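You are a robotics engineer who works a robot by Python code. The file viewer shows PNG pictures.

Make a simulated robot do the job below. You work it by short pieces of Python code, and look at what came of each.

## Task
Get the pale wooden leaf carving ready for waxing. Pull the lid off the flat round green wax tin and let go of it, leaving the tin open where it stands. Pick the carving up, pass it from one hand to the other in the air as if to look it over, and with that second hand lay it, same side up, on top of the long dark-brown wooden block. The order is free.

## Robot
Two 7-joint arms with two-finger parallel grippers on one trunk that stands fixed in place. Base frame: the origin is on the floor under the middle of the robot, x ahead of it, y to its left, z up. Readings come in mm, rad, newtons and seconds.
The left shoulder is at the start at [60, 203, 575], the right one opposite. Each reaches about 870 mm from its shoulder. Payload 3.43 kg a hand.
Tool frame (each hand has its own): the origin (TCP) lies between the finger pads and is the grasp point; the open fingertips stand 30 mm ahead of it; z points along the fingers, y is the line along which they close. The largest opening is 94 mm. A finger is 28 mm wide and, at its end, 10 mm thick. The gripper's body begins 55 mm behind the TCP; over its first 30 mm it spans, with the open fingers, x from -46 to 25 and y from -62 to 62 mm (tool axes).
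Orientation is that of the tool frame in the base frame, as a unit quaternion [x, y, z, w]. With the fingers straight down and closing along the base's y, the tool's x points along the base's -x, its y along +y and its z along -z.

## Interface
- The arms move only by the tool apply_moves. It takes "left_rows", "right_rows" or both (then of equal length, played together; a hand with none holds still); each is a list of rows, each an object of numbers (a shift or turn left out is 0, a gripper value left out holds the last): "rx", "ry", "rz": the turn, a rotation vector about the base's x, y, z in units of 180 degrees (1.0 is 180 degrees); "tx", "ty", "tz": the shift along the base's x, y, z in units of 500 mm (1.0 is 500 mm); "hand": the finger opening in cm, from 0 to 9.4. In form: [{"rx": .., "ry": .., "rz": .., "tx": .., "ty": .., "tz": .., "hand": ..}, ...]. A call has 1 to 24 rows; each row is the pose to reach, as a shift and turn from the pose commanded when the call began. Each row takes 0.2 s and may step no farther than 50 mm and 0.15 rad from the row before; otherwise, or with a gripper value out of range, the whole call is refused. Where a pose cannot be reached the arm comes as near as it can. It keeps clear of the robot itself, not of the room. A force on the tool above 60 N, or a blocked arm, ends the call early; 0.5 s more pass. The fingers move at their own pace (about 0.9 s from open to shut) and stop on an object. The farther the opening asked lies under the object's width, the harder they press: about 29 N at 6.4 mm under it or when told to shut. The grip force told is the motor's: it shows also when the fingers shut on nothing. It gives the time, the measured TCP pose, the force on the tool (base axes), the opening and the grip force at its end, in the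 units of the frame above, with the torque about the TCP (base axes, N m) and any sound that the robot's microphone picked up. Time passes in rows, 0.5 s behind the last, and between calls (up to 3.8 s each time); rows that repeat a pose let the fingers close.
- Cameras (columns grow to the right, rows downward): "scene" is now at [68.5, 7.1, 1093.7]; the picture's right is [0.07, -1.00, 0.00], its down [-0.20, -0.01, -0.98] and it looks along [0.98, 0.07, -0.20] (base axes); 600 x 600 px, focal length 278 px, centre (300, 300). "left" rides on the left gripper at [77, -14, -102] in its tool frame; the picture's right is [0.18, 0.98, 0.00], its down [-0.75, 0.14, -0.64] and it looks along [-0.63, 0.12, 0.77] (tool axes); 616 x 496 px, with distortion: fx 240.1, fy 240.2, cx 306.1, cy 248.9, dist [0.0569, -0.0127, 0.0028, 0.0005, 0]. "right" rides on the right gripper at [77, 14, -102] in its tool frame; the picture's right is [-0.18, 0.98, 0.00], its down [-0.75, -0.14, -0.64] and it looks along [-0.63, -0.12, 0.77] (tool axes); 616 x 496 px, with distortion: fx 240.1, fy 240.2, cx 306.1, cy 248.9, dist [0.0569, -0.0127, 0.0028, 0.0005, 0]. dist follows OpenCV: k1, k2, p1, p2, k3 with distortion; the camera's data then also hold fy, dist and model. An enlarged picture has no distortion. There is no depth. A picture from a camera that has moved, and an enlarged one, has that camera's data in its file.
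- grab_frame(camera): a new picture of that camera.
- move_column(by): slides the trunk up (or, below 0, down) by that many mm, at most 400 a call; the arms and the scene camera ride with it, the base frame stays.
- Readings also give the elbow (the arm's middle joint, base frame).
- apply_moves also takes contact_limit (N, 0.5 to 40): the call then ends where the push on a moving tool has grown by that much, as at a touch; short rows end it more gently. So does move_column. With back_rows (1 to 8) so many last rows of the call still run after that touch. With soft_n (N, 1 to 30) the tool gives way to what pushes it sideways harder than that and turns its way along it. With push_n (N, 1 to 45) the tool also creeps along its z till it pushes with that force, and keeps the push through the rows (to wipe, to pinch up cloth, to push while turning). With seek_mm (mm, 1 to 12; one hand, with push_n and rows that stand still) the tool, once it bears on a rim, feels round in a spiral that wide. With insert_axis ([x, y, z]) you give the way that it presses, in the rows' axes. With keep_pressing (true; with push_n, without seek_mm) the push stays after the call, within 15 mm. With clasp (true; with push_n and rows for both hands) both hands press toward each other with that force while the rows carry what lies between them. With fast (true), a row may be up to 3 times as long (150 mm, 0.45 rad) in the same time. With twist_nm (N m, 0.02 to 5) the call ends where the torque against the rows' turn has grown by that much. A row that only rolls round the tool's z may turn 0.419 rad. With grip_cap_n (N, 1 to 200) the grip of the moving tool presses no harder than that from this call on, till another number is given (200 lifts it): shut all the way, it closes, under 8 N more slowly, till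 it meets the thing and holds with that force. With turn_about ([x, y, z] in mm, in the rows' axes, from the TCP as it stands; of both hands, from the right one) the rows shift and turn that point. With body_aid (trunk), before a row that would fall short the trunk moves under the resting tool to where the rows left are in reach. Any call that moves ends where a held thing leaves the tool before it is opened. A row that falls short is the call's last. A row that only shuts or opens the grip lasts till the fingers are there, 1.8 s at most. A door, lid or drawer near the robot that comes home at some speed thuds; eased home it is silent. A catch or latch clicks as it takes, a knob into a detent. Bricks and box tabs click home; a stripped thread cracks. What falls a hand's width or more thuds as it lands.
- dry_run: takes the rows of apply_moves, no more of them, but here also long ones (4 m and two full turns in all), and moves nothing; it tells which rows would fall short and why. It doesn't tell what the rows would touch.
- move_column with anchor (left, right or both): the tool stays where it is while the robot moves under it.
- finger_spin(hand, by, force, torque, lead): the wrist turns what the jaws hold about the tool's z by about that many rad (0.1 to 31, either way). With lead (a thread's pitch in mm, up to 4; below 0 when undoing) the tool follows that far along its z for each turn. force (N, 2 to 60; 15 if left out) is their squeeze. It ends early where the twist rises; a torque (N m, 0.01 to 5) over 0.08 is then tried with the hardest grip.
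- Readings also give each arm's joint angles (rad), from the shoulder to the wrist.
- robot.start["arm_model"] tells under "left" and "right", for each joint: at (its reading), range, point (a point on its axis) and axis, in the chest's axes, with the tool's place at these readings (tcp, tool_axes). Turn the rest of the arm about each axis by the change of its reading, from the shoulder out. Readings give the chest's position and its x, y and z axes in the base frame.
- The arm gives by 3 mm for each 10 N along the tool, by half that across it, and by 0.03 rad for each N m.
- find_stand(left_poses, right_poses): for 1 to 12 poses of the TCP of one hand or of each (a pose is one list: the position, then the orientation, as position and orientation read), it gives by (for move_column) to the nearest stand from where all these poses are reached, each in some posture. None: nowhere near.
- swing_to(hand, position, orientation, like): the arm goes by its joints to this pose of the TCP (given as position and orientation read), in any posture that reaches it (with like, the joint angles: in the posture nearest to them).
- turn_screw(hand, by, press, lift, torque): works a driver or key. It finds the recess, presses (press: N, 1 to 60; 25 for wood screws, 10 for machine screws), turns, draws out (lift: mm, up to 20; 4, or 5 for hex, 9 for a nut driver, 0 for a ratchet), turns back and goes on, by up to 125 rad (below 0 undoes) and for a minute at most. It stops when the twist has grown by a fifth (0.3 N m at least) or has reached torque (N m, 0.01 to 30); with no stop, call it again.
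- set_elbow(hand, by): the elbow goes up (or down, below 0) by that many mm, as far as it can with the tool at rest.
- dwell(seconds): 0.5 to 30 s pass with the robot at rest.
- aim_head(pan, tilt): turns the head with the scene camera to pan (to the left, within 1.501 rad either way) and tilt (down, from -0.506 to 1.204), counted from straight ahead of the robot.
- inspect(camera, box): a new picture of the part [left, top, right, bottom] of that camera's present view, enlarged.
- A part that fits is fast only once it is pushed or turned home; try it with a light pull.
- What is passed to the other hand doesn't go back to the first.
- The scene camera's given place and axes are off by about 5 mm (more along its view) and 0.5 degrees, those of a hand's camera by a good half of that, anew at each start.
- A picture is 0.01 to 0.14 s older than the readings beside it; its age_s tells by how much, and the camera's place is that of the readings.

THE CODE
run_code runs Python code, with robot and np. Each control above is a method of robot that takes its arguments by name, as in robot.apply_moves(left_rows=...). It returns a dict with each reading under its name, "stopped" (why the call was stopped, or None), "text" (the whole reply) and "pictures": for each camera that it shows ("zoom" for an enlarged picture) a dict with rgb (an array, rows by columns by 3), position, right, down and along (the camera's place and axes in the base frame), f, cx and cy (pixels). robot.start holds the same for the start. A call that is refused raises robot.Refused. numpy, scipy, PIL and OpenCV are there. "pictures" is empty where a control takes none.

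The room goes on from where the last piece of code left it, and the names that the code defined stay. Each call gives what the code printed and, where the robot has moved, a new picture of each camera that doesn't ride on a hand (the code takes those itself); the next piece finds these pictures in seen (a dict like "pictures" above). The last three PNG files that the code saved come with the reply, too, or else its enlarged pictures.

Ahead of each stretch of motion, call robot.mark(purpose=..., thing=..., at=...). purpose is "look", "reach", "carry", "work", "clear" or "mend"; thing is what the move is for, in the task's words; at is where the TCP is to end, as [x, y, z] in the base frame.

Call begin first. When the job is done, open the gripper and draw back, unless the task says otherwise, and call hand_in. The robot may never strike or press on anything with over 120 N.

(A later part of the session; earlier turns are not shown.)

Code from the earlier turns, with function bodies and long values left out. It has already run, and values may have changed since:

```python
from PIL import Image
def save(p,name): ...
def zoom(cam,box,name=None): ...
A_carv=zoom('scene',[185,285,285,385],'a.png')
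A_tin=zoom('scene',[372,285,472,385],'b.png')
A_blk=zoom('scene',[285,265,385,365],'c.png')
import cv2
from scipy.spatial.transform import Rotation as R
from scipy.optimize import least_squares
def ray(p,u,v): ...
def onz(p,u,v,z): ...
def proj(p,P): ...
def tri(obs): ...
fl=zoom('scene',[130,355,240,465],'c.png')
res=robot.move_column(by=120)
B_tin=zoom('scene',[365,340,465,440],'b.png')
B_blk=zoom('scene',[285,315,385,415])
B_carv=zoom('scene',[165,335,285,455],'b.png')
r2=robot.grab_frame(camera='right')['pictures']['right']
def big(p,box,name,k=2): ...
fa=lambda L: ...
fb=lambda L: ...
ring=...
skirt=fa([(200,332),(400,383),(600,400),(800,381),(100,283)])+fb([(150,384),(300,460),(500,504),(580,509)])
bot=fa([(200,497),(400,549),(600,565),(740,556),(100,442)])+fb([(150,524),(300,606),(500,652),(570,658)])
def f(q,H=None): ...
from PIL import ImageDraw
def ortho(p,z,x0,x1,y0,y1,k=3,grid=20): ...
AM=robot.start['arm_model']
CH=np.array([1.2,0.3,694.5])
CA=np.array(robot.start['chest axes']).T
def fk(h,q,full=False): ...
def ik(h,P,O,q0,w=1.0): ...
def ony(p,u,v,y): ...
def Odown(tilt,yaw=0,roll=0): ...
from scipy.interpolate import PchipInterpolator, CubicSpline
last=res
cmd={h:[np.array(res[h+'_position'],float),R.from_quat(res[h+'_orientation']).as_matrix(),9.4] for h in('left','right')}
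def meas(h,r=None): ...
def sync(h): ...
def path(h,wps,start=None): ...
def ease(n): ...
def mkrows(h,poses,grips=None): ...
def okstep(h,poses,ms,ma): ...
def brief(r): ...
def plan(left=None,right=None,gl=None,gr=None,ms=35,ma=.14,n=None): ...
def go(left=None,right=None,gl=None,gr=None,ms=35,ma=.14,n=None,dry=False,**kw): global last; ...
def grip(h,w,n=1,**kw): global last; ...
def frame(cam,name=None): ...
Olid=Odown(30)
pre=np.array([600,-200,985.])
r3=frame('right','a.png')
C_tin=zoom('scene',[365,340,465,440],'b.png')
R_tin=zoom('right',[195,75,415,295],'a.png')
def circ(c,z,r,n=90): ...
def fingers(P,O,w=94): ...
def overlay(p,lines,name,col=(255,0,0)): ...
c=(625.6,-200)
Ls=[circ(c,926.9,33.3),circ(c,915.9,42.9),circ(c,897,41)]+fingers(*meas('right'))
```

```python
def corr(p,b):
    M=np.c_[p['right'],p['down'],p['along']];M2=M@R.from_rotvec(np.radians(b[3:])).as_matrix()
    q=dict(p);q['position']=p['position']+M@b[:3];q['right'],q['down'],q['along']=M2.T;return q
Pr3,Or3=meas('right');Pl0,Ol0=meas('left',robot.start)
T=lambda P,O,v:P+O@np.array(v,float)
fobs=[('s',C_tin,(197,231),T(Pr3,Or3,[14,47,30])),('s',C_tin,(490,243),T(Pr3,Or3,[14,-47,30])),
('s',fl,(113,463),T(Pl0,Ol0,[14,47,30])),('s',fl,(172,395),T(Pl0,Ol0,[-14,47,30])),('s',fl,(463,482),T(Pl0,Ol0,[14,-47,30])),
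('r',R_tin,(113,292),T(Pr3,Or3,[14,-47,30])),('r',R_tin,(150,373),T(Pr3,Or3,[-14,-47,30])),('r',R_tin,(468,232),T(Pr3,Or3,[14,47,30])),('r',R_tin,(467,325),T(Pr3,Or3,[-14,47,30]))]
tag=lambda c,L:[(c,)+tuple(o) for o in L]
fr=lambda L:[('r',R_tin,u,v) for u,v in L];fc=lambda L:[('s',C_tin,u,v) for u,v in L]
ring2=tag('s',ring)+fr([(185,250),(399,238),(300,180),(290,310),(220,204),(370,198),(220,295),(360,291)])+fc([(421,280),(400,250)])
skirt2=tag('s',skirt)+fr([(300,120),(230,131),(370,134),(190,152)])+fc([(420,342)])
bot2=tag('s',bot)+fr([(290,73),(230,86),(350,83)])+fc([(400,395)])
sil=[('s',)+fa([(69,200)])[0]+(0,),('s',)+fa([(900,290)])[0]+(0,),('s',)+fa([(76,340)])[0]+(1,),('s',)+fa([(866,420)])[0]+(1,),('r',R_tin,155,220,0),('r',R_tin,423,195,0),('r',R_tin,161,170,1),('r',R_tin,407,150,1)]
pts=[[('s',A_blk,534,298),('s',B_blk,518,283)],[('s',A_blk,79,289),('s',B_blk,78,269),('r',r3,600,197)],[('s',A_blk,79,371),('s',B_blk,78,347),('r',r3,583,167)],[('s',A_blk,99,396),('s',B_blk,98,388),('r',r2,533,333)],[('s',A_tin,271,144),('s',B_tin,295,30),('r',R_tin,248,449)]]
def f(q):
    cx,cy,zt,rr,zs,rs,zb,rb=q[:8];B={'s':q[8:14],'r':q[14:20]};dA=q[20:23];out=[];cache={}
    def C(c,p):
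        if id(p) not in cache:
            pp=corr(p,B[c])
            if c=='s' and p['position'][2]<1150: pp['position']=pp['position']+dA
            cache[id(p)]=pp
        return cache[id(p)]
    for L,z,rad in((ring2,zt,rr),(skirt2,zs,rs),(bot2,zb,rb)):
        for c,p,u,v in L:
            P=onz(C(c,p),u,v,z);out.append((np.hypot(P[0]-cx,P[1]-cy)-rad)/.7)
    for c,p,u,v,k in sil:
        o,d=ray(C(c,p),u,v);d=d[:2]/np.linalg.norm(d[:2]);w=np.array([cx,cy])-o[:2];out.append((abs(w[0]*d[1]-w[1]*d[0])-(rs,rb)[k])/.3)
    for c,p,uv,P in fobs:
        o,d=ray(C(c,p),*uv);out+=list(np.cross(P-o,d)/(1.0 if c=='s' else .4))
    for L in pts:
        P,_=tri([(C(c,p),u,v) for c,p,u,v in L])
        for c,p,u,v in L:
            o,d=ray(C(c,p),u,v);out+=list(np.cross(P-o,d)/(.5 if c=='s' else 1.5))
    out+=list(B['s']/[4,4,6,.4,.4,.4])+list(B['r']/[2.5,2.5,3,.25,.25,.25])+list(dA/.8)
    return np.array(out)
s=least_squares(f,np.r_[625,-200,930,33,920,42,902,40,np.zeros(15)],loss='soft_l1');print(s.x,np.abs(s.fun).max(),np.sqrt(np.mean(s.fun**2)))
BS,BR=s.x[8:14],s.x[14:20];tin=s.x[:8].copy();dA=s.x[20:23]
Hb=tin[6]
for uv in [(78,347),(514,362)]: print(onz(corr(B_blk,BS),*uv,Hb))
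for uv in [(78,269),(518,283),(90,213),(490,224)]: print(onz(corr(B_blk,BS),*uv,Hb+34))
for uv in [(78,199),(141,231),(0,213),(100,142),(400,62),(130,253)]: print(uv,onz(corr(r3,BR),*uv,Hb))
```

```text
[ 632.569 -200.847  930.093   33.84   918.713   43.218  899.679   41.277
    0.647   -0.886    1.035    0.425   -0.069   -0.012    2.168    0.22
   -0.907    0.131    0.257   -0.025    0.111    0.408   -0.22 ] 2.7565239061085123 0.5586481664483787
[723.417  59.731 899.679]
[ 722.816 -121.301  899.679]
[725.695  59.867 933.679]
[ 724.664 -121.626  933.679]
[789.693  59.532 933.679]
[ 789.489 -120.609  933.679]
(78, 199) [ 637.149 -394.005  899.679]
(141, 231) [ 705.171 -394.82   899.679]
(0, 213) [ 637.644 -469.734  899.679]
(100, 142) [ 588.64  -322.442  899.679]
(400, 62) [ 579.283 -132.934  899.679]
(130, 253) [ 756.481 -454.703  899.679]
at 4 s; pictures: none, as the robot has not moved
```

```python
G=np.array([626,-200.8,946.2])
robot.mark(purpose='reach',thing='lid of the green wax tin',at=G.tolist())
go(right=[([620,-200.8,972],Olid),(G,Olid)],ms=16)
if not last['stopped'] and np.linalg.norm(last['right_wrist_force'])<4:
    grip('right',0,grip_cap_n=15)
D=zoom('scene',[365,340,465,440],'a.png');R4=zoom('right',[180,110,440,320],'b.png')
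```

```text
t 5.4 stopped None
  left [424.3 203.  965.5] err [-0.1  0.   0.4] 0.0 F [0.9, 0.2, -0.8] M [0.03, -0.03, 0.03] w 93.9 g 0.1 q [-0.41, 0.194, 0.017, 1.11, -0.349, 1.967, 0.314]
  right [ 624.4 -202.5  946.6] err [-1.6 -1.7  0.4] 0.003 F [0.2, 0.0, -0.3] M [-0.02, 0.02, -0.01] w 94.1 g 0.2 q [-0.644, 0.515, -0.672, 0.862, -0.052, 1.351, 0.026]
  > right joints allow a turn about the tool's z of: [3.316, -3.142]
  chest [1.3, 0.8, 693.3]
t 6.6 stopped None
  left [424.2 203.  965.5] err [-0.2  0.   0.4] 0.0 F [-0.7, -0.8, 0.2] M [0.0, -0.01, -0.02] w 93.9 g 0.0 q [-0.41, 0.194, 0.017, 1.11, -0.349, 1.967, 0.314]
  right [ 624.9 -202.3  946.2] err [-1.1 -1.5  0. ] 0.002 F [-0.1, 0.2, 1.2] M [-0.02, -0.03, -0.01] w 87.2 g 14.0 q [-0.642, 0.518, -0.672, 0.857, -0.052, 1.356, 0.026]
  > right joints allow a turn about the tool's z of: [3.316, -3.142]
  chest [1.3, 0.8, 693.3]
at 7 s; pictures: scene, a.png, b.png
```

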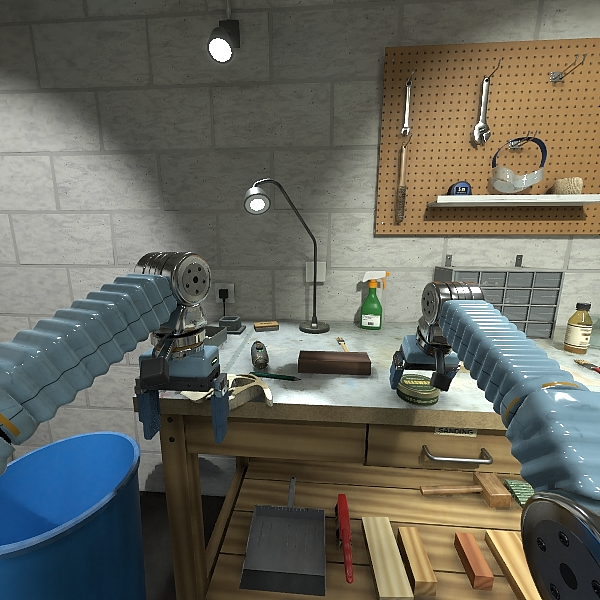

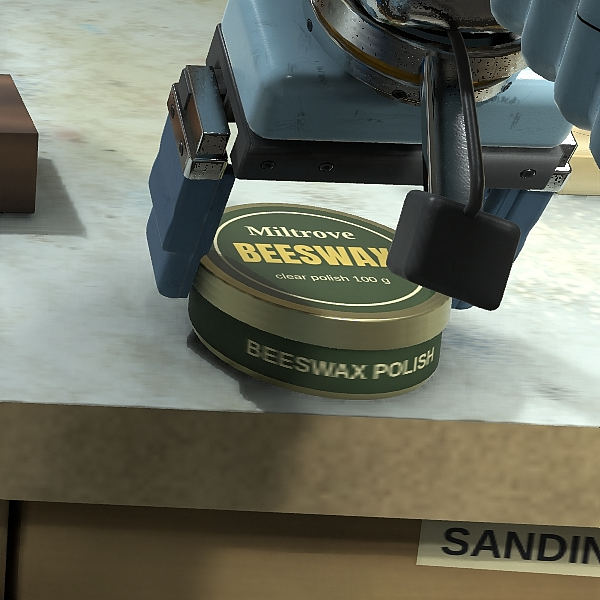

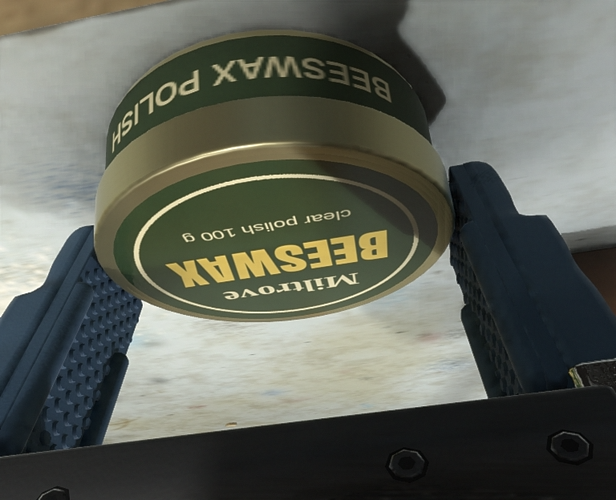

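```python
G2=G+[0,0,16]
robot.mark(purpose='work',thing='lid of the green wax tin',at=G2.tolist())
go(right=[(G2,Olid)],ms=5)
D=zoom('scene',[365,340,465,440],'a.png');R5=zoom('right',[170,70,450,300],'b.png')
```

```text
t 8.1 stopped None
  left [424.2 202.9 965.6] err [-0.2 -0.1  0.5] 0.0 F [-0.1, 0.0, -0.5] M [-0.03, 0.02, 0.02] w 93.9 g 0.0 q [-0.412, 0.194, 0.017, 1.11, -0.349, 1.967, 0.314]
  right [ 626.6 -201.7  961.8] err [ 0.6 -0.9 -0.4] 0.004 F [-0.3, -0.8, -1.4] M [-0.02, 0.05, 0.01] w 87.0 g 14.0 q [-0.607, 0.555, -0.66, 0.74, -0.031, 1.433, 0.016]
  > right joints allow a turn about the tool's z of: [3.142, -3.142]
  chest [1.4, 0.8, 693.3]
at 8 s; pictures: scene, a.png, b.png
```

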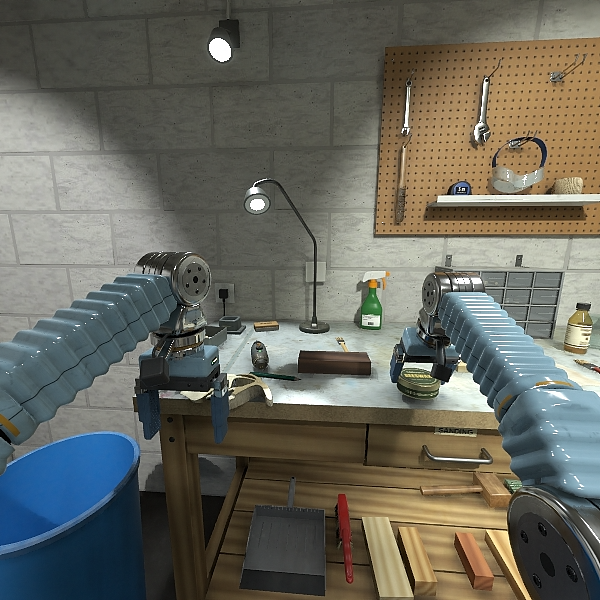

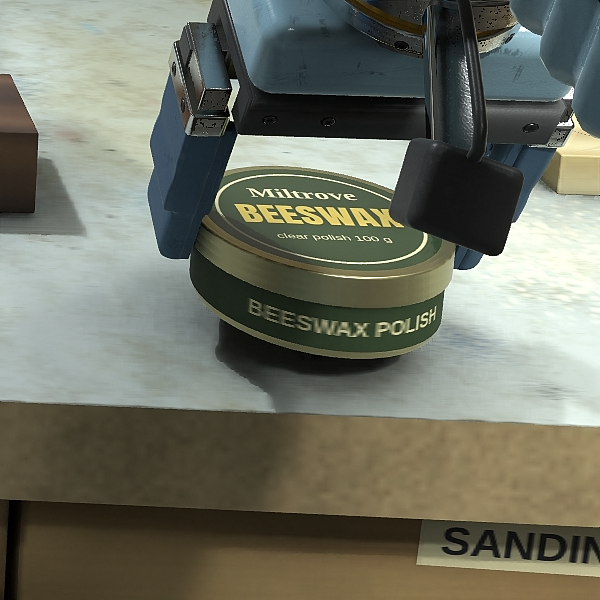

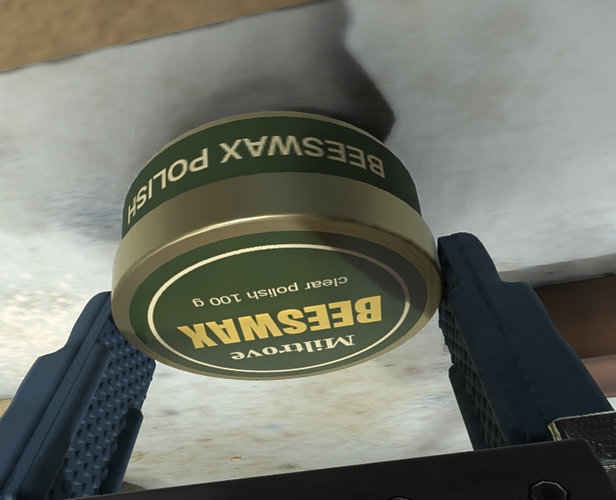

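```python
Pr,Or=meas('right')
R5c=corr(R5,BR);Dc=corr(D,BS)
rg=[(R5c,151,320),(R5c,409,295),(R5c,290,246),(R5c,280,371),(R5c,200,266),(R5c,370,259),(R5c,200,362),(R5c,370,346),(Dc,215,200),(Dc,350,262),(Dc,280,174)]
sk=[(R5c,280,174),(R5c,200,188),(R5c,370,186),(Dc,350,306),(Dc,260,291),(Dc,420,301)]
bt=[(R5c,270,111),(R5c,200,124),(R5c,340,121),(Dc,350,358),(Dc,260,343)]
def f(q):
    out=[]
    for L,z,rad in((rg,tin[2],tin[3]),(sk,tin[4],tin[5]),(bt,tin[6],tin[7])):
        for o in L:
            P=onz(*o,z+q[2]);out.append(np.hypot(P[0]-q[0],P[1]-q[1])-rad)
    return out
s=least_squares(f,[634,-202,15],loss='soft_l1');print(s.x,s.fun)
tc=s.x.copy()
Otin=Odown(90,-52)
up=12
Ct=np.array([tc[0],tc[1],tin[4]+tc[2]+up-15.5]);Gl=Ct-Otin[:,2]*21
print(Ct,Gl,ik('left',Gl,Otin,last['left_joint angles']))
preL=Gl-Otin[:,2]*65
Omid=Odown(50,-28)
PS=go(left=[([455,50,970],Omid),(preL-Otin[:,2]*35+[0,0,4],Otin),(preL,Otin)],right=[(G2+[0,0,up],Olid)],dry=True)
q=np.array(last['left_joint angles'])
for P,O in PS['left']:
    q,e=ik('left',P,O,q);print(P,q,round(e,2),fk('left',q,True)[2][3])
go(right=[(G2+[0,0,up+20],Olid)],dry=True);
```

```text
[ 635.139 -202.228   13.386] [ 0.825  0.166  0.537 -0.235  0.559  0.043 -0.276 -0.951  0.068 -0.926
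  1.113 -0.258  0.196 -0.439 -1.797  0.89  -0.632  0.076  0.69  -0.461
 -0.411  1.972]
[ 635.139 -202.228  928.599] [ 622.211 -185.679  928.599] (array([-0.298,  0.66 ,  0.456,  1.443, -0.651, -0.199,  0.098]), np.float64(0.013542697176344072))
20 rows: every row is in reach
[424.471 197.476 965.689] [-0.419  0.175  0.025  1.149 -0.354  1.915  0.31 ] 0.0 [ 147.     279.476 1020.718]
[425.026 186.168 966.721] [-0.44   0.137  0.044  1.21  -0.37   1.829  0.305] 0.0 [ 134.398  283.438 1022.88 ]
[426.446 171.563 967.76 ] [-0.461  0.094  0.066  1.283 -0.387  1.721  0.298] 0.0 [ 120.195  288.467 1024.518]
[428.606 156.458 968.553] [-0.479  0.055  0.085  1.352 -0.4    1.609  0.29 ] 0.0 [ 107.656  293.37  1025.26 ]
[431.432 140.879 969.133] [-0.494  0.021  0.101  1.419 -0.411  1.496  0.282] 0.0 [  96.773  297.952 1025.364]
[434.852 124.85  969.532] [-0.507 -0.007  0.113  1.483 -0.419  1.379  0.274] 0.0 [  87.587  302.037 1025.057]
[438.793 108.395 969.785] [-0.518 -0.031  0.123  1.544 -0.426  1.261  0.265] 0.0 [  80.181  305.463 1024.545]
[443.184  91.539 969.925] [-0.527 -0.048  0.13   1.601 -0.432  1.14   0.258] 0.0 [  74.66   308.073 1024.013]
[447.951  74.307 969.985] [-0.536 -0.059  0.136  1.654 -0.44   1.019  0.252] 0.0 [  71.13   309.721 1023.619]
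[453.022  56.724 970.   ] [-0.543 -0.064  0.14   1.702 -0.45   0.899  0.249] 0.0 [  69.679  310.271 1023.485]
[458.894  38.84  969.516] [-0.547 -0.062  0.141  1.748 -0.458  0.769  0.245] 0.0 [  69.908  310.024 1023.559]
[467.502  20.692 966.947] [-0.546 -0.059  0.128  1.807 -0.437  0.596  0.208] 0.0 [  71.385  309.706 1023.615]
[478.641   2.131 962.631] [-0.544 -0.042  0.1    1.866 -0.358  0.392  0.105] 0.0 [  76.921  307.618 1024.05 ]
[491.886 -17.004 957.098] [-0.532 -0.004  0.072  1.913 -0.035  0.185 -0.247] 0.02 [  88.982  301.945 1024.965]
[506.816 -36.878 950.877] [-0.374  0.06   0.198  1.934  1.43   0.116 -1.75 ] 0.16 [ 109.933  294.158 1024.708]
[523.005 -57.651 944.499] [-0.485  0.142  0.053  1.925  2.064  0.265 -2.411] 0.03 [ 134.057  279.058 1024.001]
[540.031 -79.488 938.492] [-0.504  0.233  0.02   1.885  2.191  0.383 -2.556] 0.0 [ 160.3    261.908 1020.543]
[ 557.469 -102.55   933.387] [-0.52   0.322  0.011  1.818  2.242  0.429 -2.611] 0.0 [ 184.194  243.522 1015.058]
[ 573.251 -123.214  930.128] [-0.539  0.395  0.009  1.741  2.265  0.417 -2.626] 0.0 [ 202.147  226.721 1009.212]
[ 582.193 -134.459  928.599] [-0.547  0.435  0.01   1.695  2.271  0.407 -2.628] 0.0 [ 211.78   217.374 1005.24 ]
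2 rows: every row is in reach
at 8 s; pictures: scene
```

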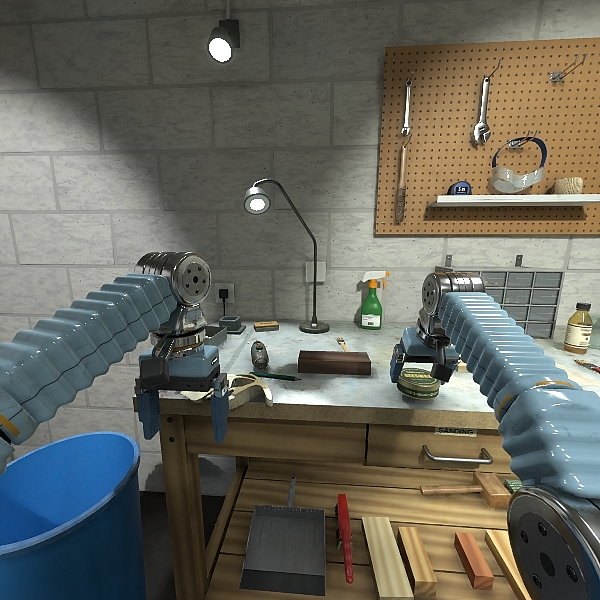

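```python
def nrm(a,b):
    n=np.array([np.tan(np.radians(a)),np.tan(np.radians(b)),1]);return n/np.linalg.norm(n)
def fit_tin(rg,sk,bt,x0):
    def f(q):
        out=[];n=nrm(q[3],q[4])
        for L,z,rad in((rg,tin[2],tin[3]),(sk,tin[4],tin[5]),(bt,tin[6],tin[7])):
            c=q[:3]+n*(z-tin[4])
            for o in L:
                p,d=ray(*o);P=p+d*((c-p)@n)/(d@n);out.append(np.linalg.norm(P-c)-rad)
        return out
    s=least_squares(f,x0,loss='soft_l1');print(s.x,s.fun);return s.x
tp=fit_tin(rg,sk,bt,[634,-202,933,0,0])
def tinlines(tp):
    n=nrm(tp[3],tp[4]);u=np.cross([0,1,0],n);u/=np.linalg.norm(u);v=np.cross(n,u);a=np.linspace(0,2*np.pi,90)[:,None]
    return [tp[:3]+n*(z-tin[4])+r_*(np.cos(a)*u+np.sin(a)*v) for z,r_ in((tin[2],tin[3]),(tin[4],tin[5]),(tin[6],tin[7]))]
overlay(R5c,tinlines(tp)+fingers(Pr,Or,87),'a.png');overlay(Dc,tinlines(tp)+fingers(Pr,Or,87),'b.png')
```

```text
[ 634.952 -202.359  932.173    0.243    0.751] [ 0.769  0.143  0.557 -0.167  0.866 -0.212 -0.826 -0.309  0.142 -0.649
  1.465 -0.26   0.348 -0.618 -1.562  0.535 -0.246  0.013  0.641 -0.534
 -0.255  1.754]
at 8 s; pictures: a.png, b.png
```

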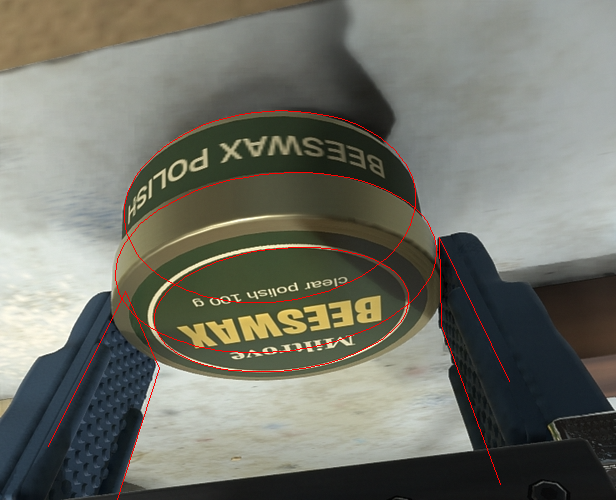

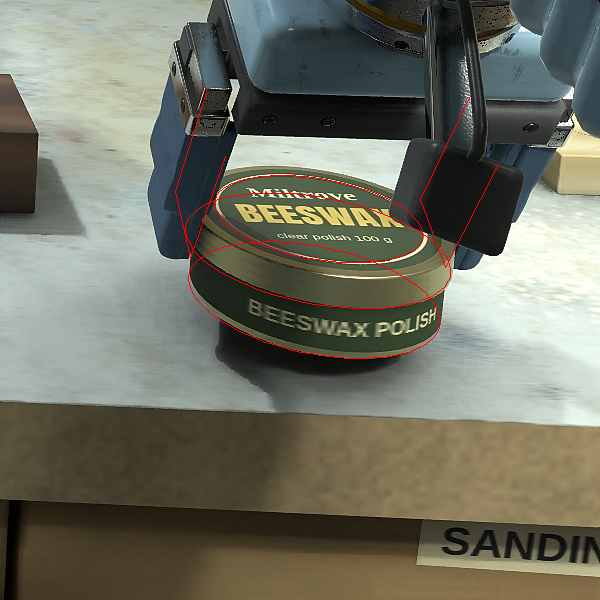

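```python
def ike(h,P,O,q0,ez):
    rg_=np.array(AM[h]['range']);q0=np.clip(q0,rg_[:,0]+.021,rg_[:,1]-.021)
    def f(q):
        p,o,pt=fk(h,q,True);return np.r_[p-P,300*R.from_matrix(o@O.T).as_rotvec(),.3*(pt[3,2]-ez),.3*(q-q0)]
    s=least_squares(f,q0,bounds=(rg_[:,0]+.02,rg_[:,1]-.02))
    return s.x,np.linalg.norm(s.fun[:6])
up=14
Ct=np.array([635,-202.2,932.7+up-15.5]);Gl=Ct-Otin[:,2]*21;preL=Gl-Otin[:,2]*60
q0=np.array(last['left_joint angles'])
for ez in (1010,990,970,950,920,890,860):
    for P in (preL,Gl):
        q,e=ike('left',P,Otin,q0,ez);print(ez,q,round(e,2),fk('left',q,True)[2][3])
q1,_=ike('left',preL,Otin,q0,1000)
for s_ in np.linspace(0,1,11):
    P,O=fk('left',q0+(q1-q0)*s_);print(P,O[:,2],O[:,1],T(P,O,[77,-14,-102]))
```

```text
1010 [-0.723  0.455 -0.217  1.672 -0.924 -0.46   0.648] 0.0 [ 202.304  195.413 1009.933]
1010 [-0.924  0.666 -0.512  1.442 -0.987 -0.517  0.92 ] 0.94 [217.372 121.268 991.666]
990 [-0.272  0.472  0.384  1.673 -0.735 -0.298  0.253] 0.0 [235.643 243.191 989.995]
990 [-0.806  0.638 -0.325  1.438 -0.991 -0.449  0.825] 0.01 [229.293 140.883 989.862]
970 [-0.044  0.54   0.711  1.673 -0.407 -0.221 -0.207] 0.0 [258.869 268.51  970.02 ]
970 [-0.399  0.635  0.3    1.438 -0.819 -0.239  0.347] 0.0 [269.306 196.996 969.986]
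950 [ 0.088  0.617  0.926  1.673  0.029 -0.199 -0.749] 0.0 [278.255 285.324 950.05 ]
950 [-0.208  0.692  0.609  1.438 -0.384 -0.156 -0.248] 0.0 [292.577 220.922 950.025]
920 [ 0.2    0.735  1.147  1.673  0.547 -0.243 -1.404] 0.01 [303.17  301.271 920.055]
920 [-0.047  0.797  0.913  1.438  0.487 -0.166 -1.306] 0.01 [319.421 241.345 920.076]
890 [ 0.258  0.851  1.308  1.673  0.793 -0.326 -1.775] 0.01 [324.621 309.516 890.042]
890 [ 0.043  0.906  1.129  1.438  0.852 -0.255 -1.83 ] 0.01 [341.047 251.686 890.05 ]
860 [ 0.287  0.964  1.439  1.673  0.9   -0.42  -2.   ] 0.01 [343.385 311.809 860.034]
860 [ 0.093  1.017  1.302  1.438  0.964 -0.356 -2.09 ] 0.01 [359.041 255.07  860.037]
[422.516 202.939 968.109] [-0.001  0.001 -1.   ] [0.    1.    0.001] [ 345.597  188.837 1070.157]
[470.593 181.852 949.554] [ 0.169 -0.001 -0.986] [0.017 1.    0.002] [ 377.236  169.257 1037.048]
[515.366 158.1   935.865] [ 0.333 -0.017 -0.943] [ 0.051  0.999 -0.   ] [ 408.178  149.539 1006.339]
[555.284 130.661 926.764] [ 0.484 -0.053 -0.873] [ 0.102  0.995 -0.004] [437.554 128.861 978.394]
[588.733  98.944 921.687] [ 0.614 -0.113 -0.781] [ 0.17   0.985 -0.008] [464.359 106.49  953.363]
[614.134  62.929 919.861] [ 0.716 -0.197 -0.67 ] [ 0.254  0.967 -0.012] [487.483  81.908 931.199]
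[630.07   23.247 920.41 ] [ 0.782 -0.302 -0.545] [ 0.352  0.936 -0.014] [505.771  54.919 911.698]
[635.443 -18.81  922.472] [ 0.806 -0.424 -0.412] [ 0.46   0.888 -0.014] [518.113  25.728 894.556]
[629.628 -61.359 925.298] [ 0.787 -0.553 -0.275] [ 0.572  0.82  -0.011] [523.548  -5.023 879.444]
[ 612.618 -102.067  928.323] [ 0.722 -0.678 -0.137] [ 0.684  0.729 -0.007] [521.382 -36.273 866.063]
[ 585.131 -138.371  931.201] [ 0.616 -0.788 -0.   ] [0.788 0.616 0.   ] [511.3   -66.613 854.2  ]
at 8 s; pictures: none, as the robot has not moved
```

```python
fpos=PchipInterpolator([0,.45,.8,1],np.array([cmd['left'][0],[455,60,972],[535,-75,945],preL]))
def nomflip(h,q0,q1,fpos,fO,n=12):
    out=[];e0=fpos(0)-fk(h,q0)[0]
    for s_ in np.linspace(0,1,n+1)[1:]:
        ql=q0+(q1-q0)*s_;P=fpos(s_);O=fO(s_)
        def f(q):
            p,o=fk(h,q);return np.r_[p-P,60*R.from_matrix(o@O.T).as_rotvec(),(q-ql)*[1,1,100,1,300,1,1]]
        q=least_squares(f,ql).x;out.append((P,fk(h,q)[1] if s_<1 else O,q))
    return out
fO=lambda s:Odown(90*s,-52*s)
W=nomflip('left',q0,q1,fpos,fO)
for P,O,q in W: print(P,O[:,2],O[:,1],q,T(P,O,[14,57,30]),T(P,O,[77,-14,-102]))
PS=go(left=[w[:2] for w in W],right=[(G2+[0,0,up],Olid)],dry=True,ms=40)
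```

```text
[425.811 179.036 968.267] [ 0.135  0.003 -0.991] [0.074 0.997 0.013] [-0.48   0.141  0.028  1.212 -0.39   1.821  0.318] [420.23  237.002 937.383] [ 334.948  170.58  1058.83 ]
[429.715 153.809 970.278] [ 0.267 -0.014 -0.964] [0.144 0.989 0.025] [-0.544  0.098  0.039  1.302 -0.431  1.677  0.326] [432.591 211.803 939.077] [ 327.079  152.613 1047.695]
[435.62  127.424 971.394] [ 0.393 -0.049 -0.918] [0.21  0.977 0.037] [-0.597  0.063  0.049  1.391 -0.471  1.522  0.338] [446.821 184.534 940.442] [ 323.652  134.721 1034.157]
[443.031  99.985 971.88 ] [ 0.508 -0.102 -0.856] [0.271 0.961 0.046] [-0.638  0.035  0.059  1.479 -0.512  1.354  0.355] [462.282 155.299 941.634] [ 324.493  116.631 1018.791]
[451.457  71.597 971.997] [ 0.606 -0.171 -0.777] [0.331 0.942 0.051] [-0.665  0.016  0.069  1.564 -0.554  1.174  0.375] [478.383 124.204 942.799] [ 329.331   98.048 1002.243]
[461.901  41.781 970.948] [ 0.683 -0.254 -0.685] [0.392 0.919 0.049] [-0.675  0.01   0.079  1.644 -0.595  0.977  0.399] [496.077  90.742 943.024] [339.29   78.125 984.169]
[478.914   9.117 965.509] [ 0.733 -0.35  -0.583] [0.457 0.889 0.041] [-0.66   0.032  0.09   1.711 -0.637  0.753  0.423] [519.891  53.408 938.972] [358.942  55.194 961.915]
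[500.119 -24.533 957.473] [ 0.755 -0.453 -0.475] [0.527 0.849 0.028] [-0.625  0.081  0.101  1.757 -0.679  0.514  0.44 ] [547.346  14.074 932.491] [385.695  30.668 937.749]
[522.405 -56.996 949.158] [ 0.749 -0.555 -0.362] [0.6   0.8   0.015] [-0.582  0.151  0.111  1.777 -0.721  0.277  0.449] [575.131 -24.859 926.089] [415.951   6.018 914.145]
[543.074 -86.326 942.606] [ 0.721 -0.648 -0.246] [0.67  0.743 0.006] [-0.537  0.234  0.121  1.771 -0.762  0.051  0.452] [600.366 -61.074 921.989] [446.406 -17.604 892.989]
[ 563.802 -113.243  936.796] [ 0.675 -0.727 -0.125] [0.733 0.68  0.001] [-0.493  0.334  0.131  1.738 -0.804 -0.163  0.45 ] [624.652 -94.993 919.211] [478.199 -41.452 873.177]
[ 585.131 -138.371  931.2  ] [ 0.616 -0.788 -0.   ] [0.788 0.616 0.   ] [-0.454  0.45   0.141  1.673 -0.845 -0.362  0.448] [ 648.518 -126.919  917.2  ] [511.302 -66.613 854.2  ]
15 rows: every row is in reach
at 8 s; pictures: scene
```

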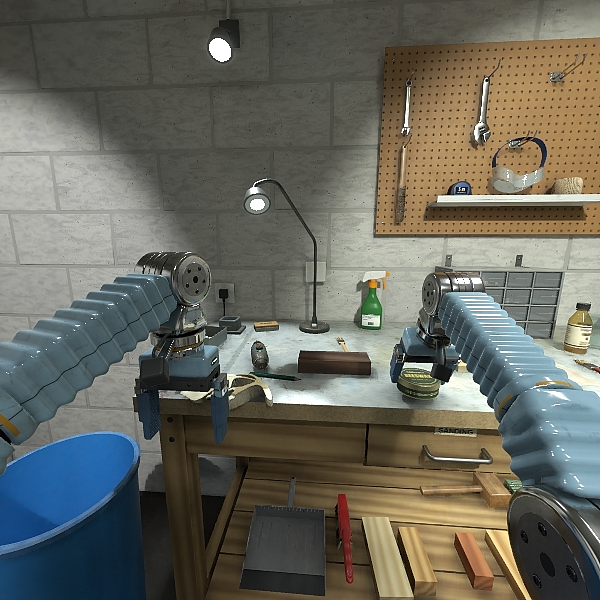

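```python
robot.mark(purpose='reach',thing='body of the green wax tin',at=Gl.tolist())
G3=G2+[0,0,up]
go(left=[w[:2] for w in W],right=[(G3,Olid)],ms=40)
E=zoom('scene',[350,340,460,450]);R6=zoom('right',[170,50,470,300])
tp2=tp.copy();tp2[:3]+=meas('right')[0]-Pr
Ls=tinlines(tp2)+fingers(*meas('left'))
overlay(corr(E,BS),Ls,'a.png');overlay(corr(R6,BR),Ls,'b.png')
C_carv=zoom('scene',[170,335,280,445],'c.png')
```

```text
t 12.4 stopped None
  left [ 583.  -138.4  933.8] err [-2.1 -0.   2.6] 0.004 F [-1.0, 0.4, 0.9] M [0.02, 0.01, 0.01] w 93.9 g 0.1 q [-0.457, 0.436, 0.145, 1.674, -0.848, -0.346, 0.454]
  right [ 624.5 -200.1  977.8] err [-1.5  0.7  1.6] 0.004 F [0.0, -0.1, -1.8] M [-0.01, 0.03, 0.01] w 87.0 g 13.8 q [-0.571, 0.595, -0.646, 0.606, -0.01, 1.522, 0.009]
  > left joints allow a turn about the tool's z of: [5.236, -5.934]
  > right joints allow a turn about the tool's z of: [3.142, -3.142]
  chest [1.6, 0.4, 693.3]
at 12 s; pictures: scene, a.png, b.png, c.png
```

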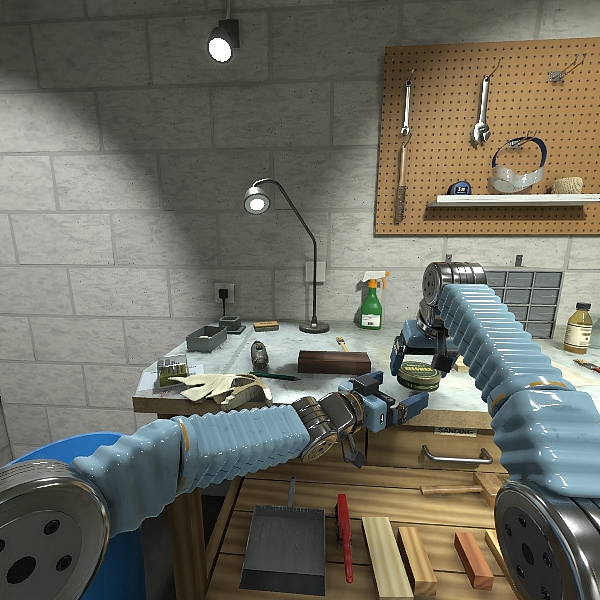

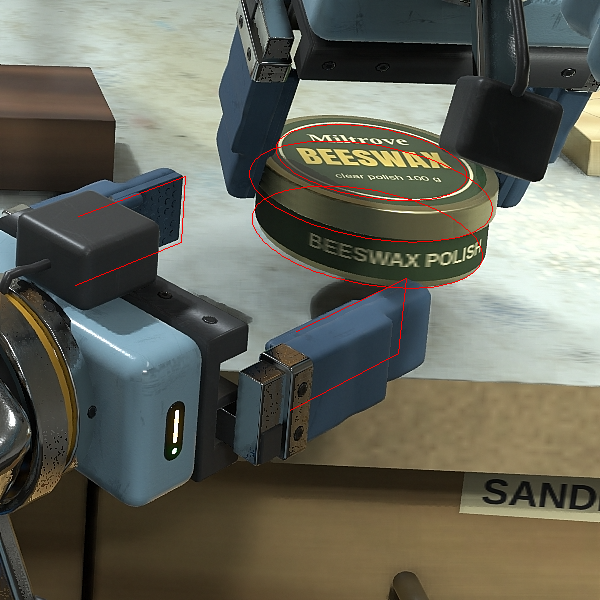

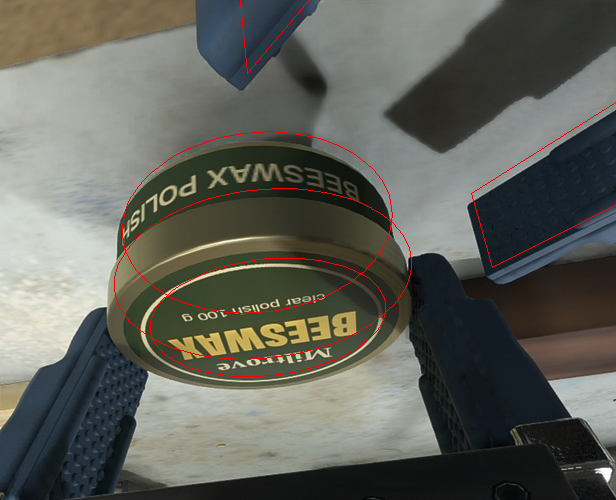

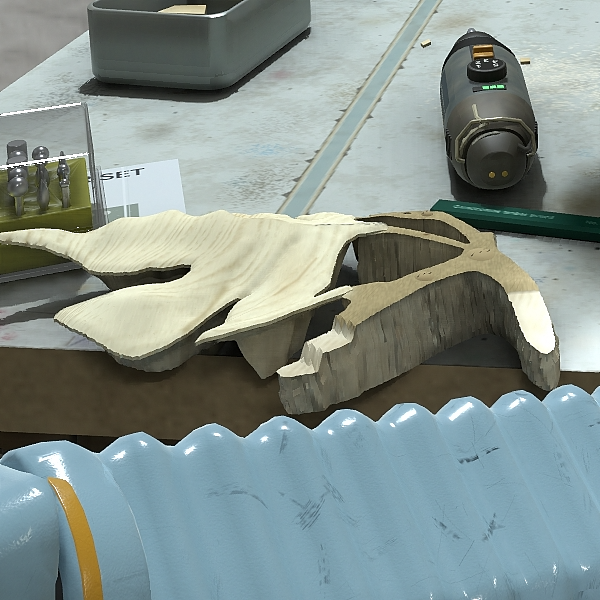

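```python
C_carv2=zoom('scene',[150,325,280,455],'c.png')
E=zoom('scene',[365,335,455,425],'a.png');R6=zoom('right',[200,70,420,250],'b.png')
print(R6['rgb'].shape)
```

```text
(500, 616, 3)
at 12 s; pictures: c.png, a.png, b.png
```

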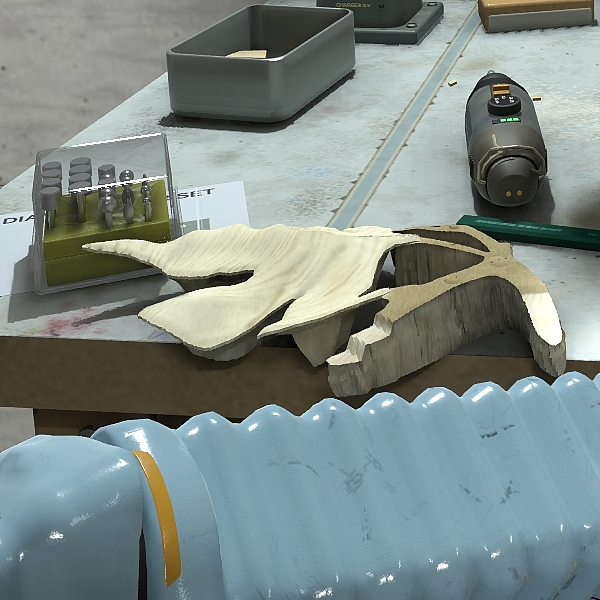

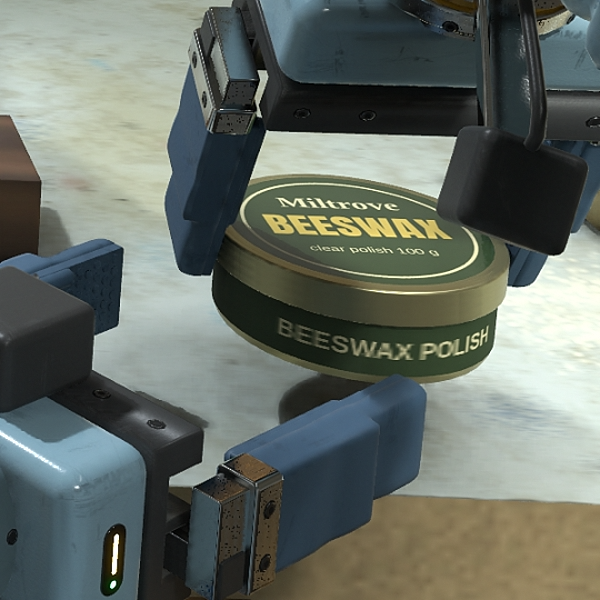

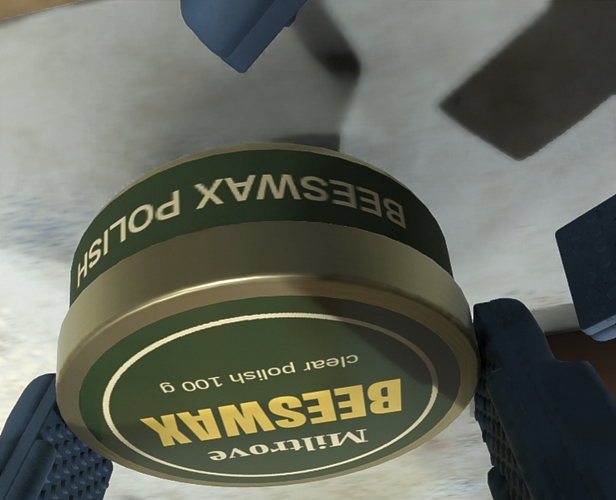

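```python
R6c=corr(R6,BR);Ec=corr(E,BS)
from scipy.ndimage import map_coordinates
def snap_ring(p,pts3,rad=10,thr=60):
    uv=proj(p,pts3);g=p['rgb'].astype(float).min(2);out=[]
    for i in range(1,len(uv)-1):
        t=uv[i+1]-uv[i-1];n=np.array([-t[1],t[0]])/np.linalg.norm(t);ss=np.arange(-rad,rad,.25)
        L=uv[i]+ss[:,None]*n
        v=map_coordinates(g,[L[:,1],L[:,0]],order=1);rid=v-np.maximum(np.roll(v,16),np.roll(v,-16));rid[:16]=0;rid[-16:]=0
        k=rid.argmax()
        if rid[k]>thr: out.append((p,*L[k]))
    return out
rg=[(R6c,111,415),(R6c,433,378),(R6c,290,315),(R6c,270,473),(R6c,170,344),(R6c,390,334),(Ec,243,210),(Ec,400,285),(Ec,320,182),(Ec,480,254)]
sk=[(R6c,280,222),(R6c,180,237),(R6c,380,238),(R6c,110,270),(R6c,440,272),(Ec,400,326),(Ec,300,311),(Ec,470,320),(Ec,240,281)]
bt=[(R6c,270,143),(R6c,190,156),(R6c,340,154),(Ec,350,378),(Ec,280,358),(Ec,450,379)]
tp=fit_tin(rg,sk,bt,tp2)
rg=snap_ring(R6c,tinlines(tp)[0])+snap_ring(Ec,tinlines(tp)[0],8)
tp=fit_tin(rg[::3],sk,bt,tp)
Ls=tinlines(tp)+fingers(*meas('left'))
overlay(Ec,Ls,'a.png');overlay(R6c,Ls,'b.png')
print(tri([(Ec,400,372),(R6c,243,76)]),tri([(Ec,125,247),(R6c,579,334)]),tri([(Ec,118,328),(R6c,554,229)]))
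print(fingers(*meas('left')))
```

```text
[ 635.924 -203.277  947.671   -0.51     0.456] [-0.035  0.876 -0.305 -0.361 -1.178 -0.071  0.056  5.042  0.339  1.612
 -0.251 -0.063 -0.449  0.139 -0.165 -0.921  0.869 -0.228 -0.276  0.413
  0.135  0.162 -0.184 -0.017  0.209]
[ 635.184 -202.847  948.193   -0.529   -0.278] [ 0.709  0.581  0.445  0.813  0.948  0.674  0.777  0.512 -0.298 -0.306
 -0.053 -0.008  0.11   0.402  0.588  0.751  0.863  0.72   0.799  0.663
  0.59   0.682  0.413  0.382  0.479 -1.071 -0.604 -0.761 -0.081  0.091
  0.603  0.503  0.051  0.045  0.186  0.004 -0.     0.119  0.224  0.237
  0.216  0.066 -0.658 -1.062 -1.306 -1.107 -1.091 -0.387 -0.298 -0.561
 -0.117 -0.439 -0.65   1.712 -0.345  0.443  0.102 -0.135 -0.198  0.219
  0.543  0.218]
(array([ 568.407, -193.188,  946.327]), [0.4, 0.4]) (array([ 645.25 , -133.817,  946.199]), [0.7, 0.7]) (array([ 644.689, -133.025,  917.542]), [0.4, 0.4])
[array([[ 601.522,  -85.762,  919.975],
       [ 638.485, -133.023,  919.748],
       [ 638.522, -133.129,  947.748],
       [ 601.559,  -85.868,  947.974]]), array([[ 527.478, -143.671,  919.852],
       [ 564.441, -190.932,  919.626],
       [ 564.478, -191.038,  947.625],
       [ 527.515, -143.777,  947.852]])]
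at 12 s; pictures: a.png, b.png
```

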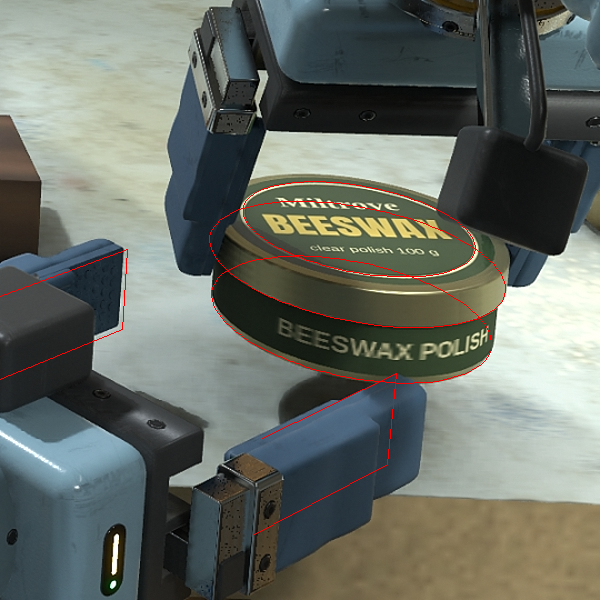

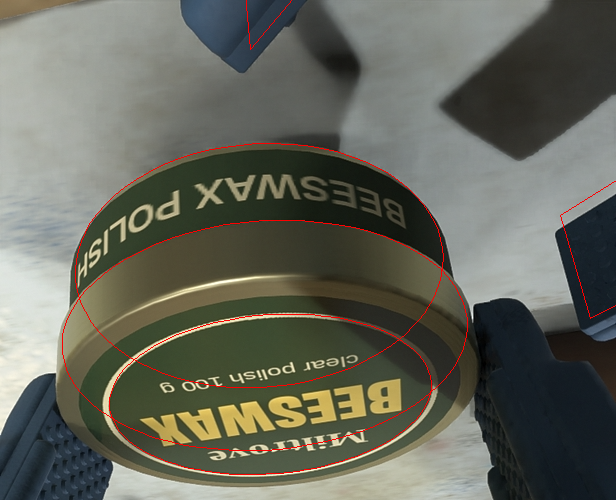

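```python
Gl=cmd['left'][0]+Otin[:,2]*58-Otin[:,1]*.5+[0,0,-.3]
robot.mark(purpose='reach',thing='body of the green wax tin',at=Gl.tolist())
go(left=[(Gl,Otin)],ms=16)
if not last['stopped'] and np.linalg.norm(last['left_wrist_force'])<3:
    grip('left',0,grip_cap_n=22)
E=zoom('scene',[365,335,455,425],'a.png');R6=zoom('right',[200,70,420,250],'b.png')
```

```text
t 13.8 stopped None
  left [ 620.4 -185.   933.2] err [-0.  -0.6  2.3] 0.005 F [-0.5, 0.4, 0.0] M [0.0, 0.03, 0.01] w 93.9 g 0.1 q [-0.48, 0.606, 0.182, 1.449, -0.883, -0.271, 0.478]
  right [ 624.7 -200.5  977.6] err [-1.3  0.3  1.4] 0.005 F [0.2, -0.3, -2.0] M [0.02, 0.01, 0.0] w 87.0 g 13.9 q [-0.571, 0.595, -0.646, 0.606, -0.01, 1.522, 0.009]
  > left joints allow a turn about the tool's z of: [5.236, -6.109]
  chest [2.0, 0.1, 693.6]
t 15.0 stopped None
  left [ 619.3 -184.5  932.8] err [-1.1 -0.1  1.9] 0.003 F [-2.4, -0.7, -0.5] M [-0.01, -0.05, -0.12] w 80.9 g 19.9 q [-0.487, 0.606, 0.173, 1.452, -0.876, -0.274, 0.466]
  right [ 625.  -199.5  977.2] err [-1.   1.3  1. ] 0.007 F [2.5, 1.7, -1.1] M [0.09, -0.04, 0.09] w 87.0 g 14.0 q [-0.571, 0.593, -0.644, 0.607, -0.009, 1.518, 0.007]
  > left joints allow a turn about the tool's z of: [5.236, -6.109]
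  chest [1.9, 0.1, 693.6]
at 15 s; pictures: scene, a.png, b.png
```

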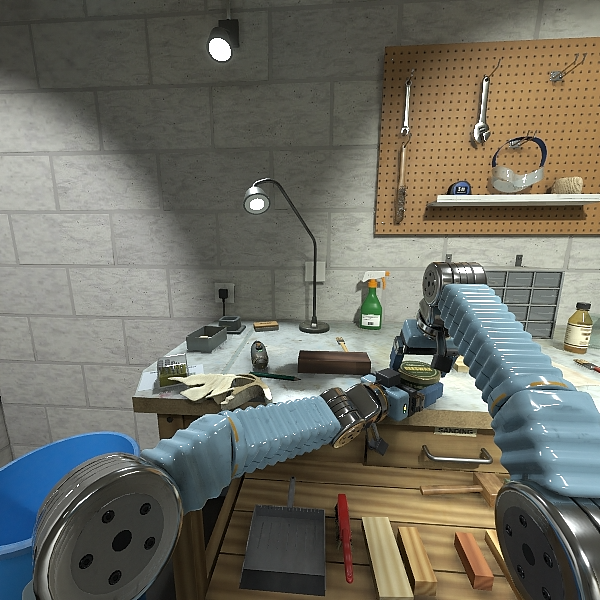

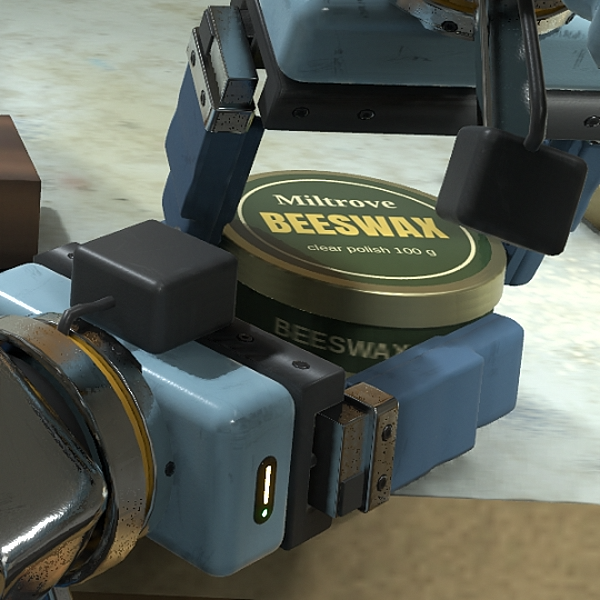

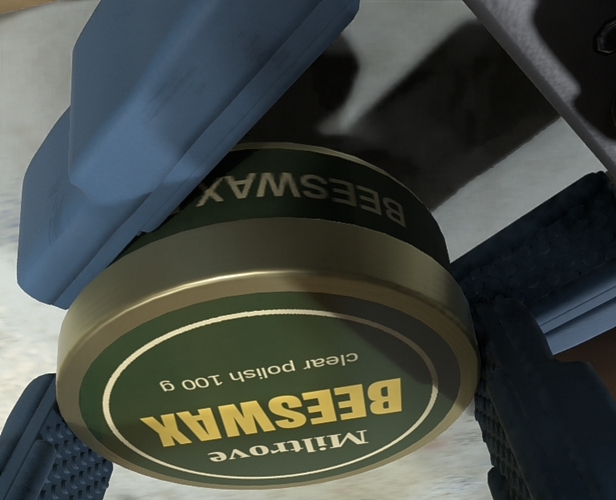

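```python
G4=G3+[0,0,19]
robot.mark(purpose='work',thing='lid of the green wax tin',at=G4.tolist())
go(right=[(G4,Olid)],ms=4)
E=zoom('scene',[365,330,455,420],'a.png');R7=zoom('right',[190,50,430,260],'b.png')
```

```text
t 16.9 stopped None
  left [ 619.6 -184.5  933.4] err [-0.8 -0.1  2.5] 0.006 F [0.8, -0.5, -0.3] M [0.01, -0.02, 0.01] w 80.9 g 19.1 q [-0.492, 0.604, 0.166, 1.452, -0.864, -0.274, 0.461]
  right [ 624.  -202.3  994.9] err [-2.  -1.5 -0.3] 0.004 F [-0.1, 0.3, -0.9] M [0.0, -0.02, -0.01] w 87.0 g 13.3 q [-0.452, 0.714, -0.616, 0.272, 0.052, 1.716, -0.003]
  > right joints allow a turn about the tool's z of: [2.967, -2.967]
  > heard: pop
  chest [2.2, -0.9, 694.9]
at 17 s; pictures: scene, a.png, b.png
```

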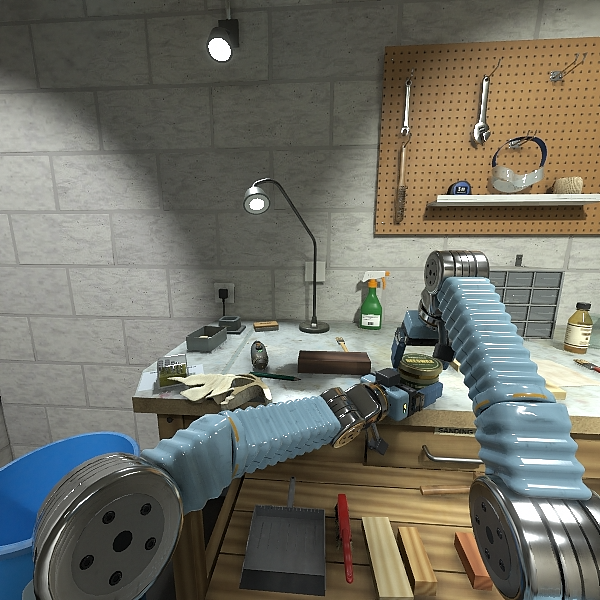

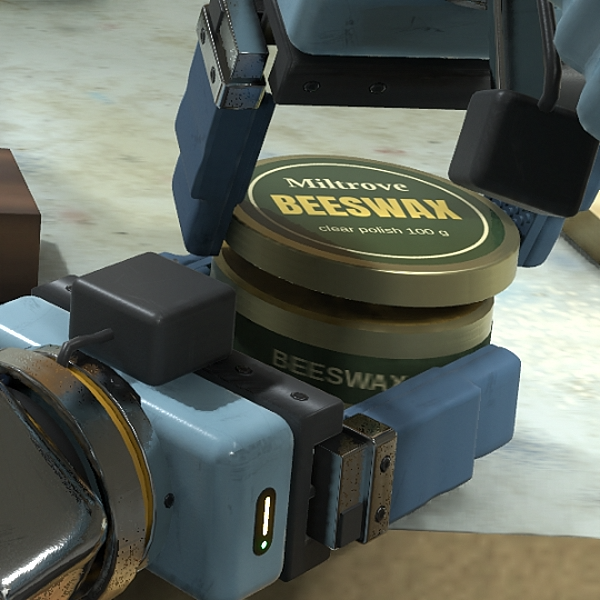

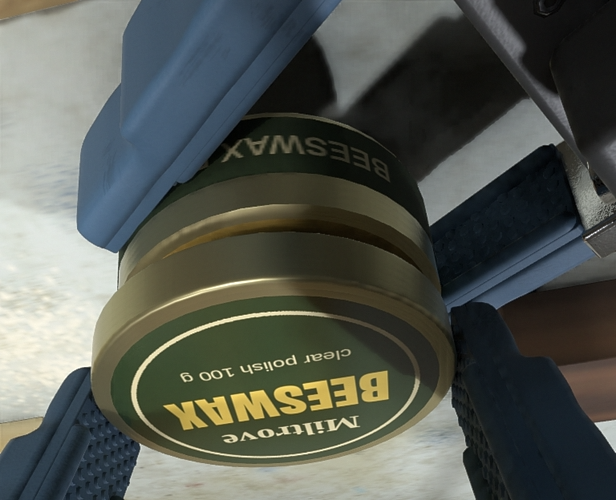

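```python
Oset=Odown(74,-52);Olid2=Odown(35)
Ls_=np.array([Gl[0]-.5,Gl[1]+.5,924.5])
Rs=np.array([631,-319,935.5])
robot.mark(purpose='carry',thing='lid and the open green wax tin',at=[631,-319,932])
go(left=[(Ls_,Oset)],right=[([622,-280,995],Odown(33)),([629,-317,972],Olid2),(Rs,Olid2)],ms=22)
E=zoom('scene',[365,335,515,455],'a.png');R7=zoom('right',[140,50,480,320],'b.png')
```

```text
t 19.6 stopped None
  left [ 620.4 -185.1  925.7] err [ 0.5 -1.2  1.2] 0.008 F [-0.1, 0.1, -1.0] M [0.03, 0.04, -0.02] w 80.9 g 19.8 q [-0.119, 0.775, 0.92, 1.292, -1.114, 0.379, 0.339]
  right [ 630.  -318.6  937.1] err [-1.   0.4  1.6] 0.005 F [-1.2, 0.0, -0.1] M [0.03, -0.01, -0.01] w 87.0 g 14.0 q [-0.459, 0.412, -0.677, 0.942, 0.028, 1.208, -0.202]
  > left joints allow a turn about the tool's z of: [3.316, -4.189]
  > right joints allow a turn about the tool's z of: [3.491, -2.967]
  chest [2.3, -0.7, 693.5]
at 20 s; pictures: scene, a.png, b.png
```

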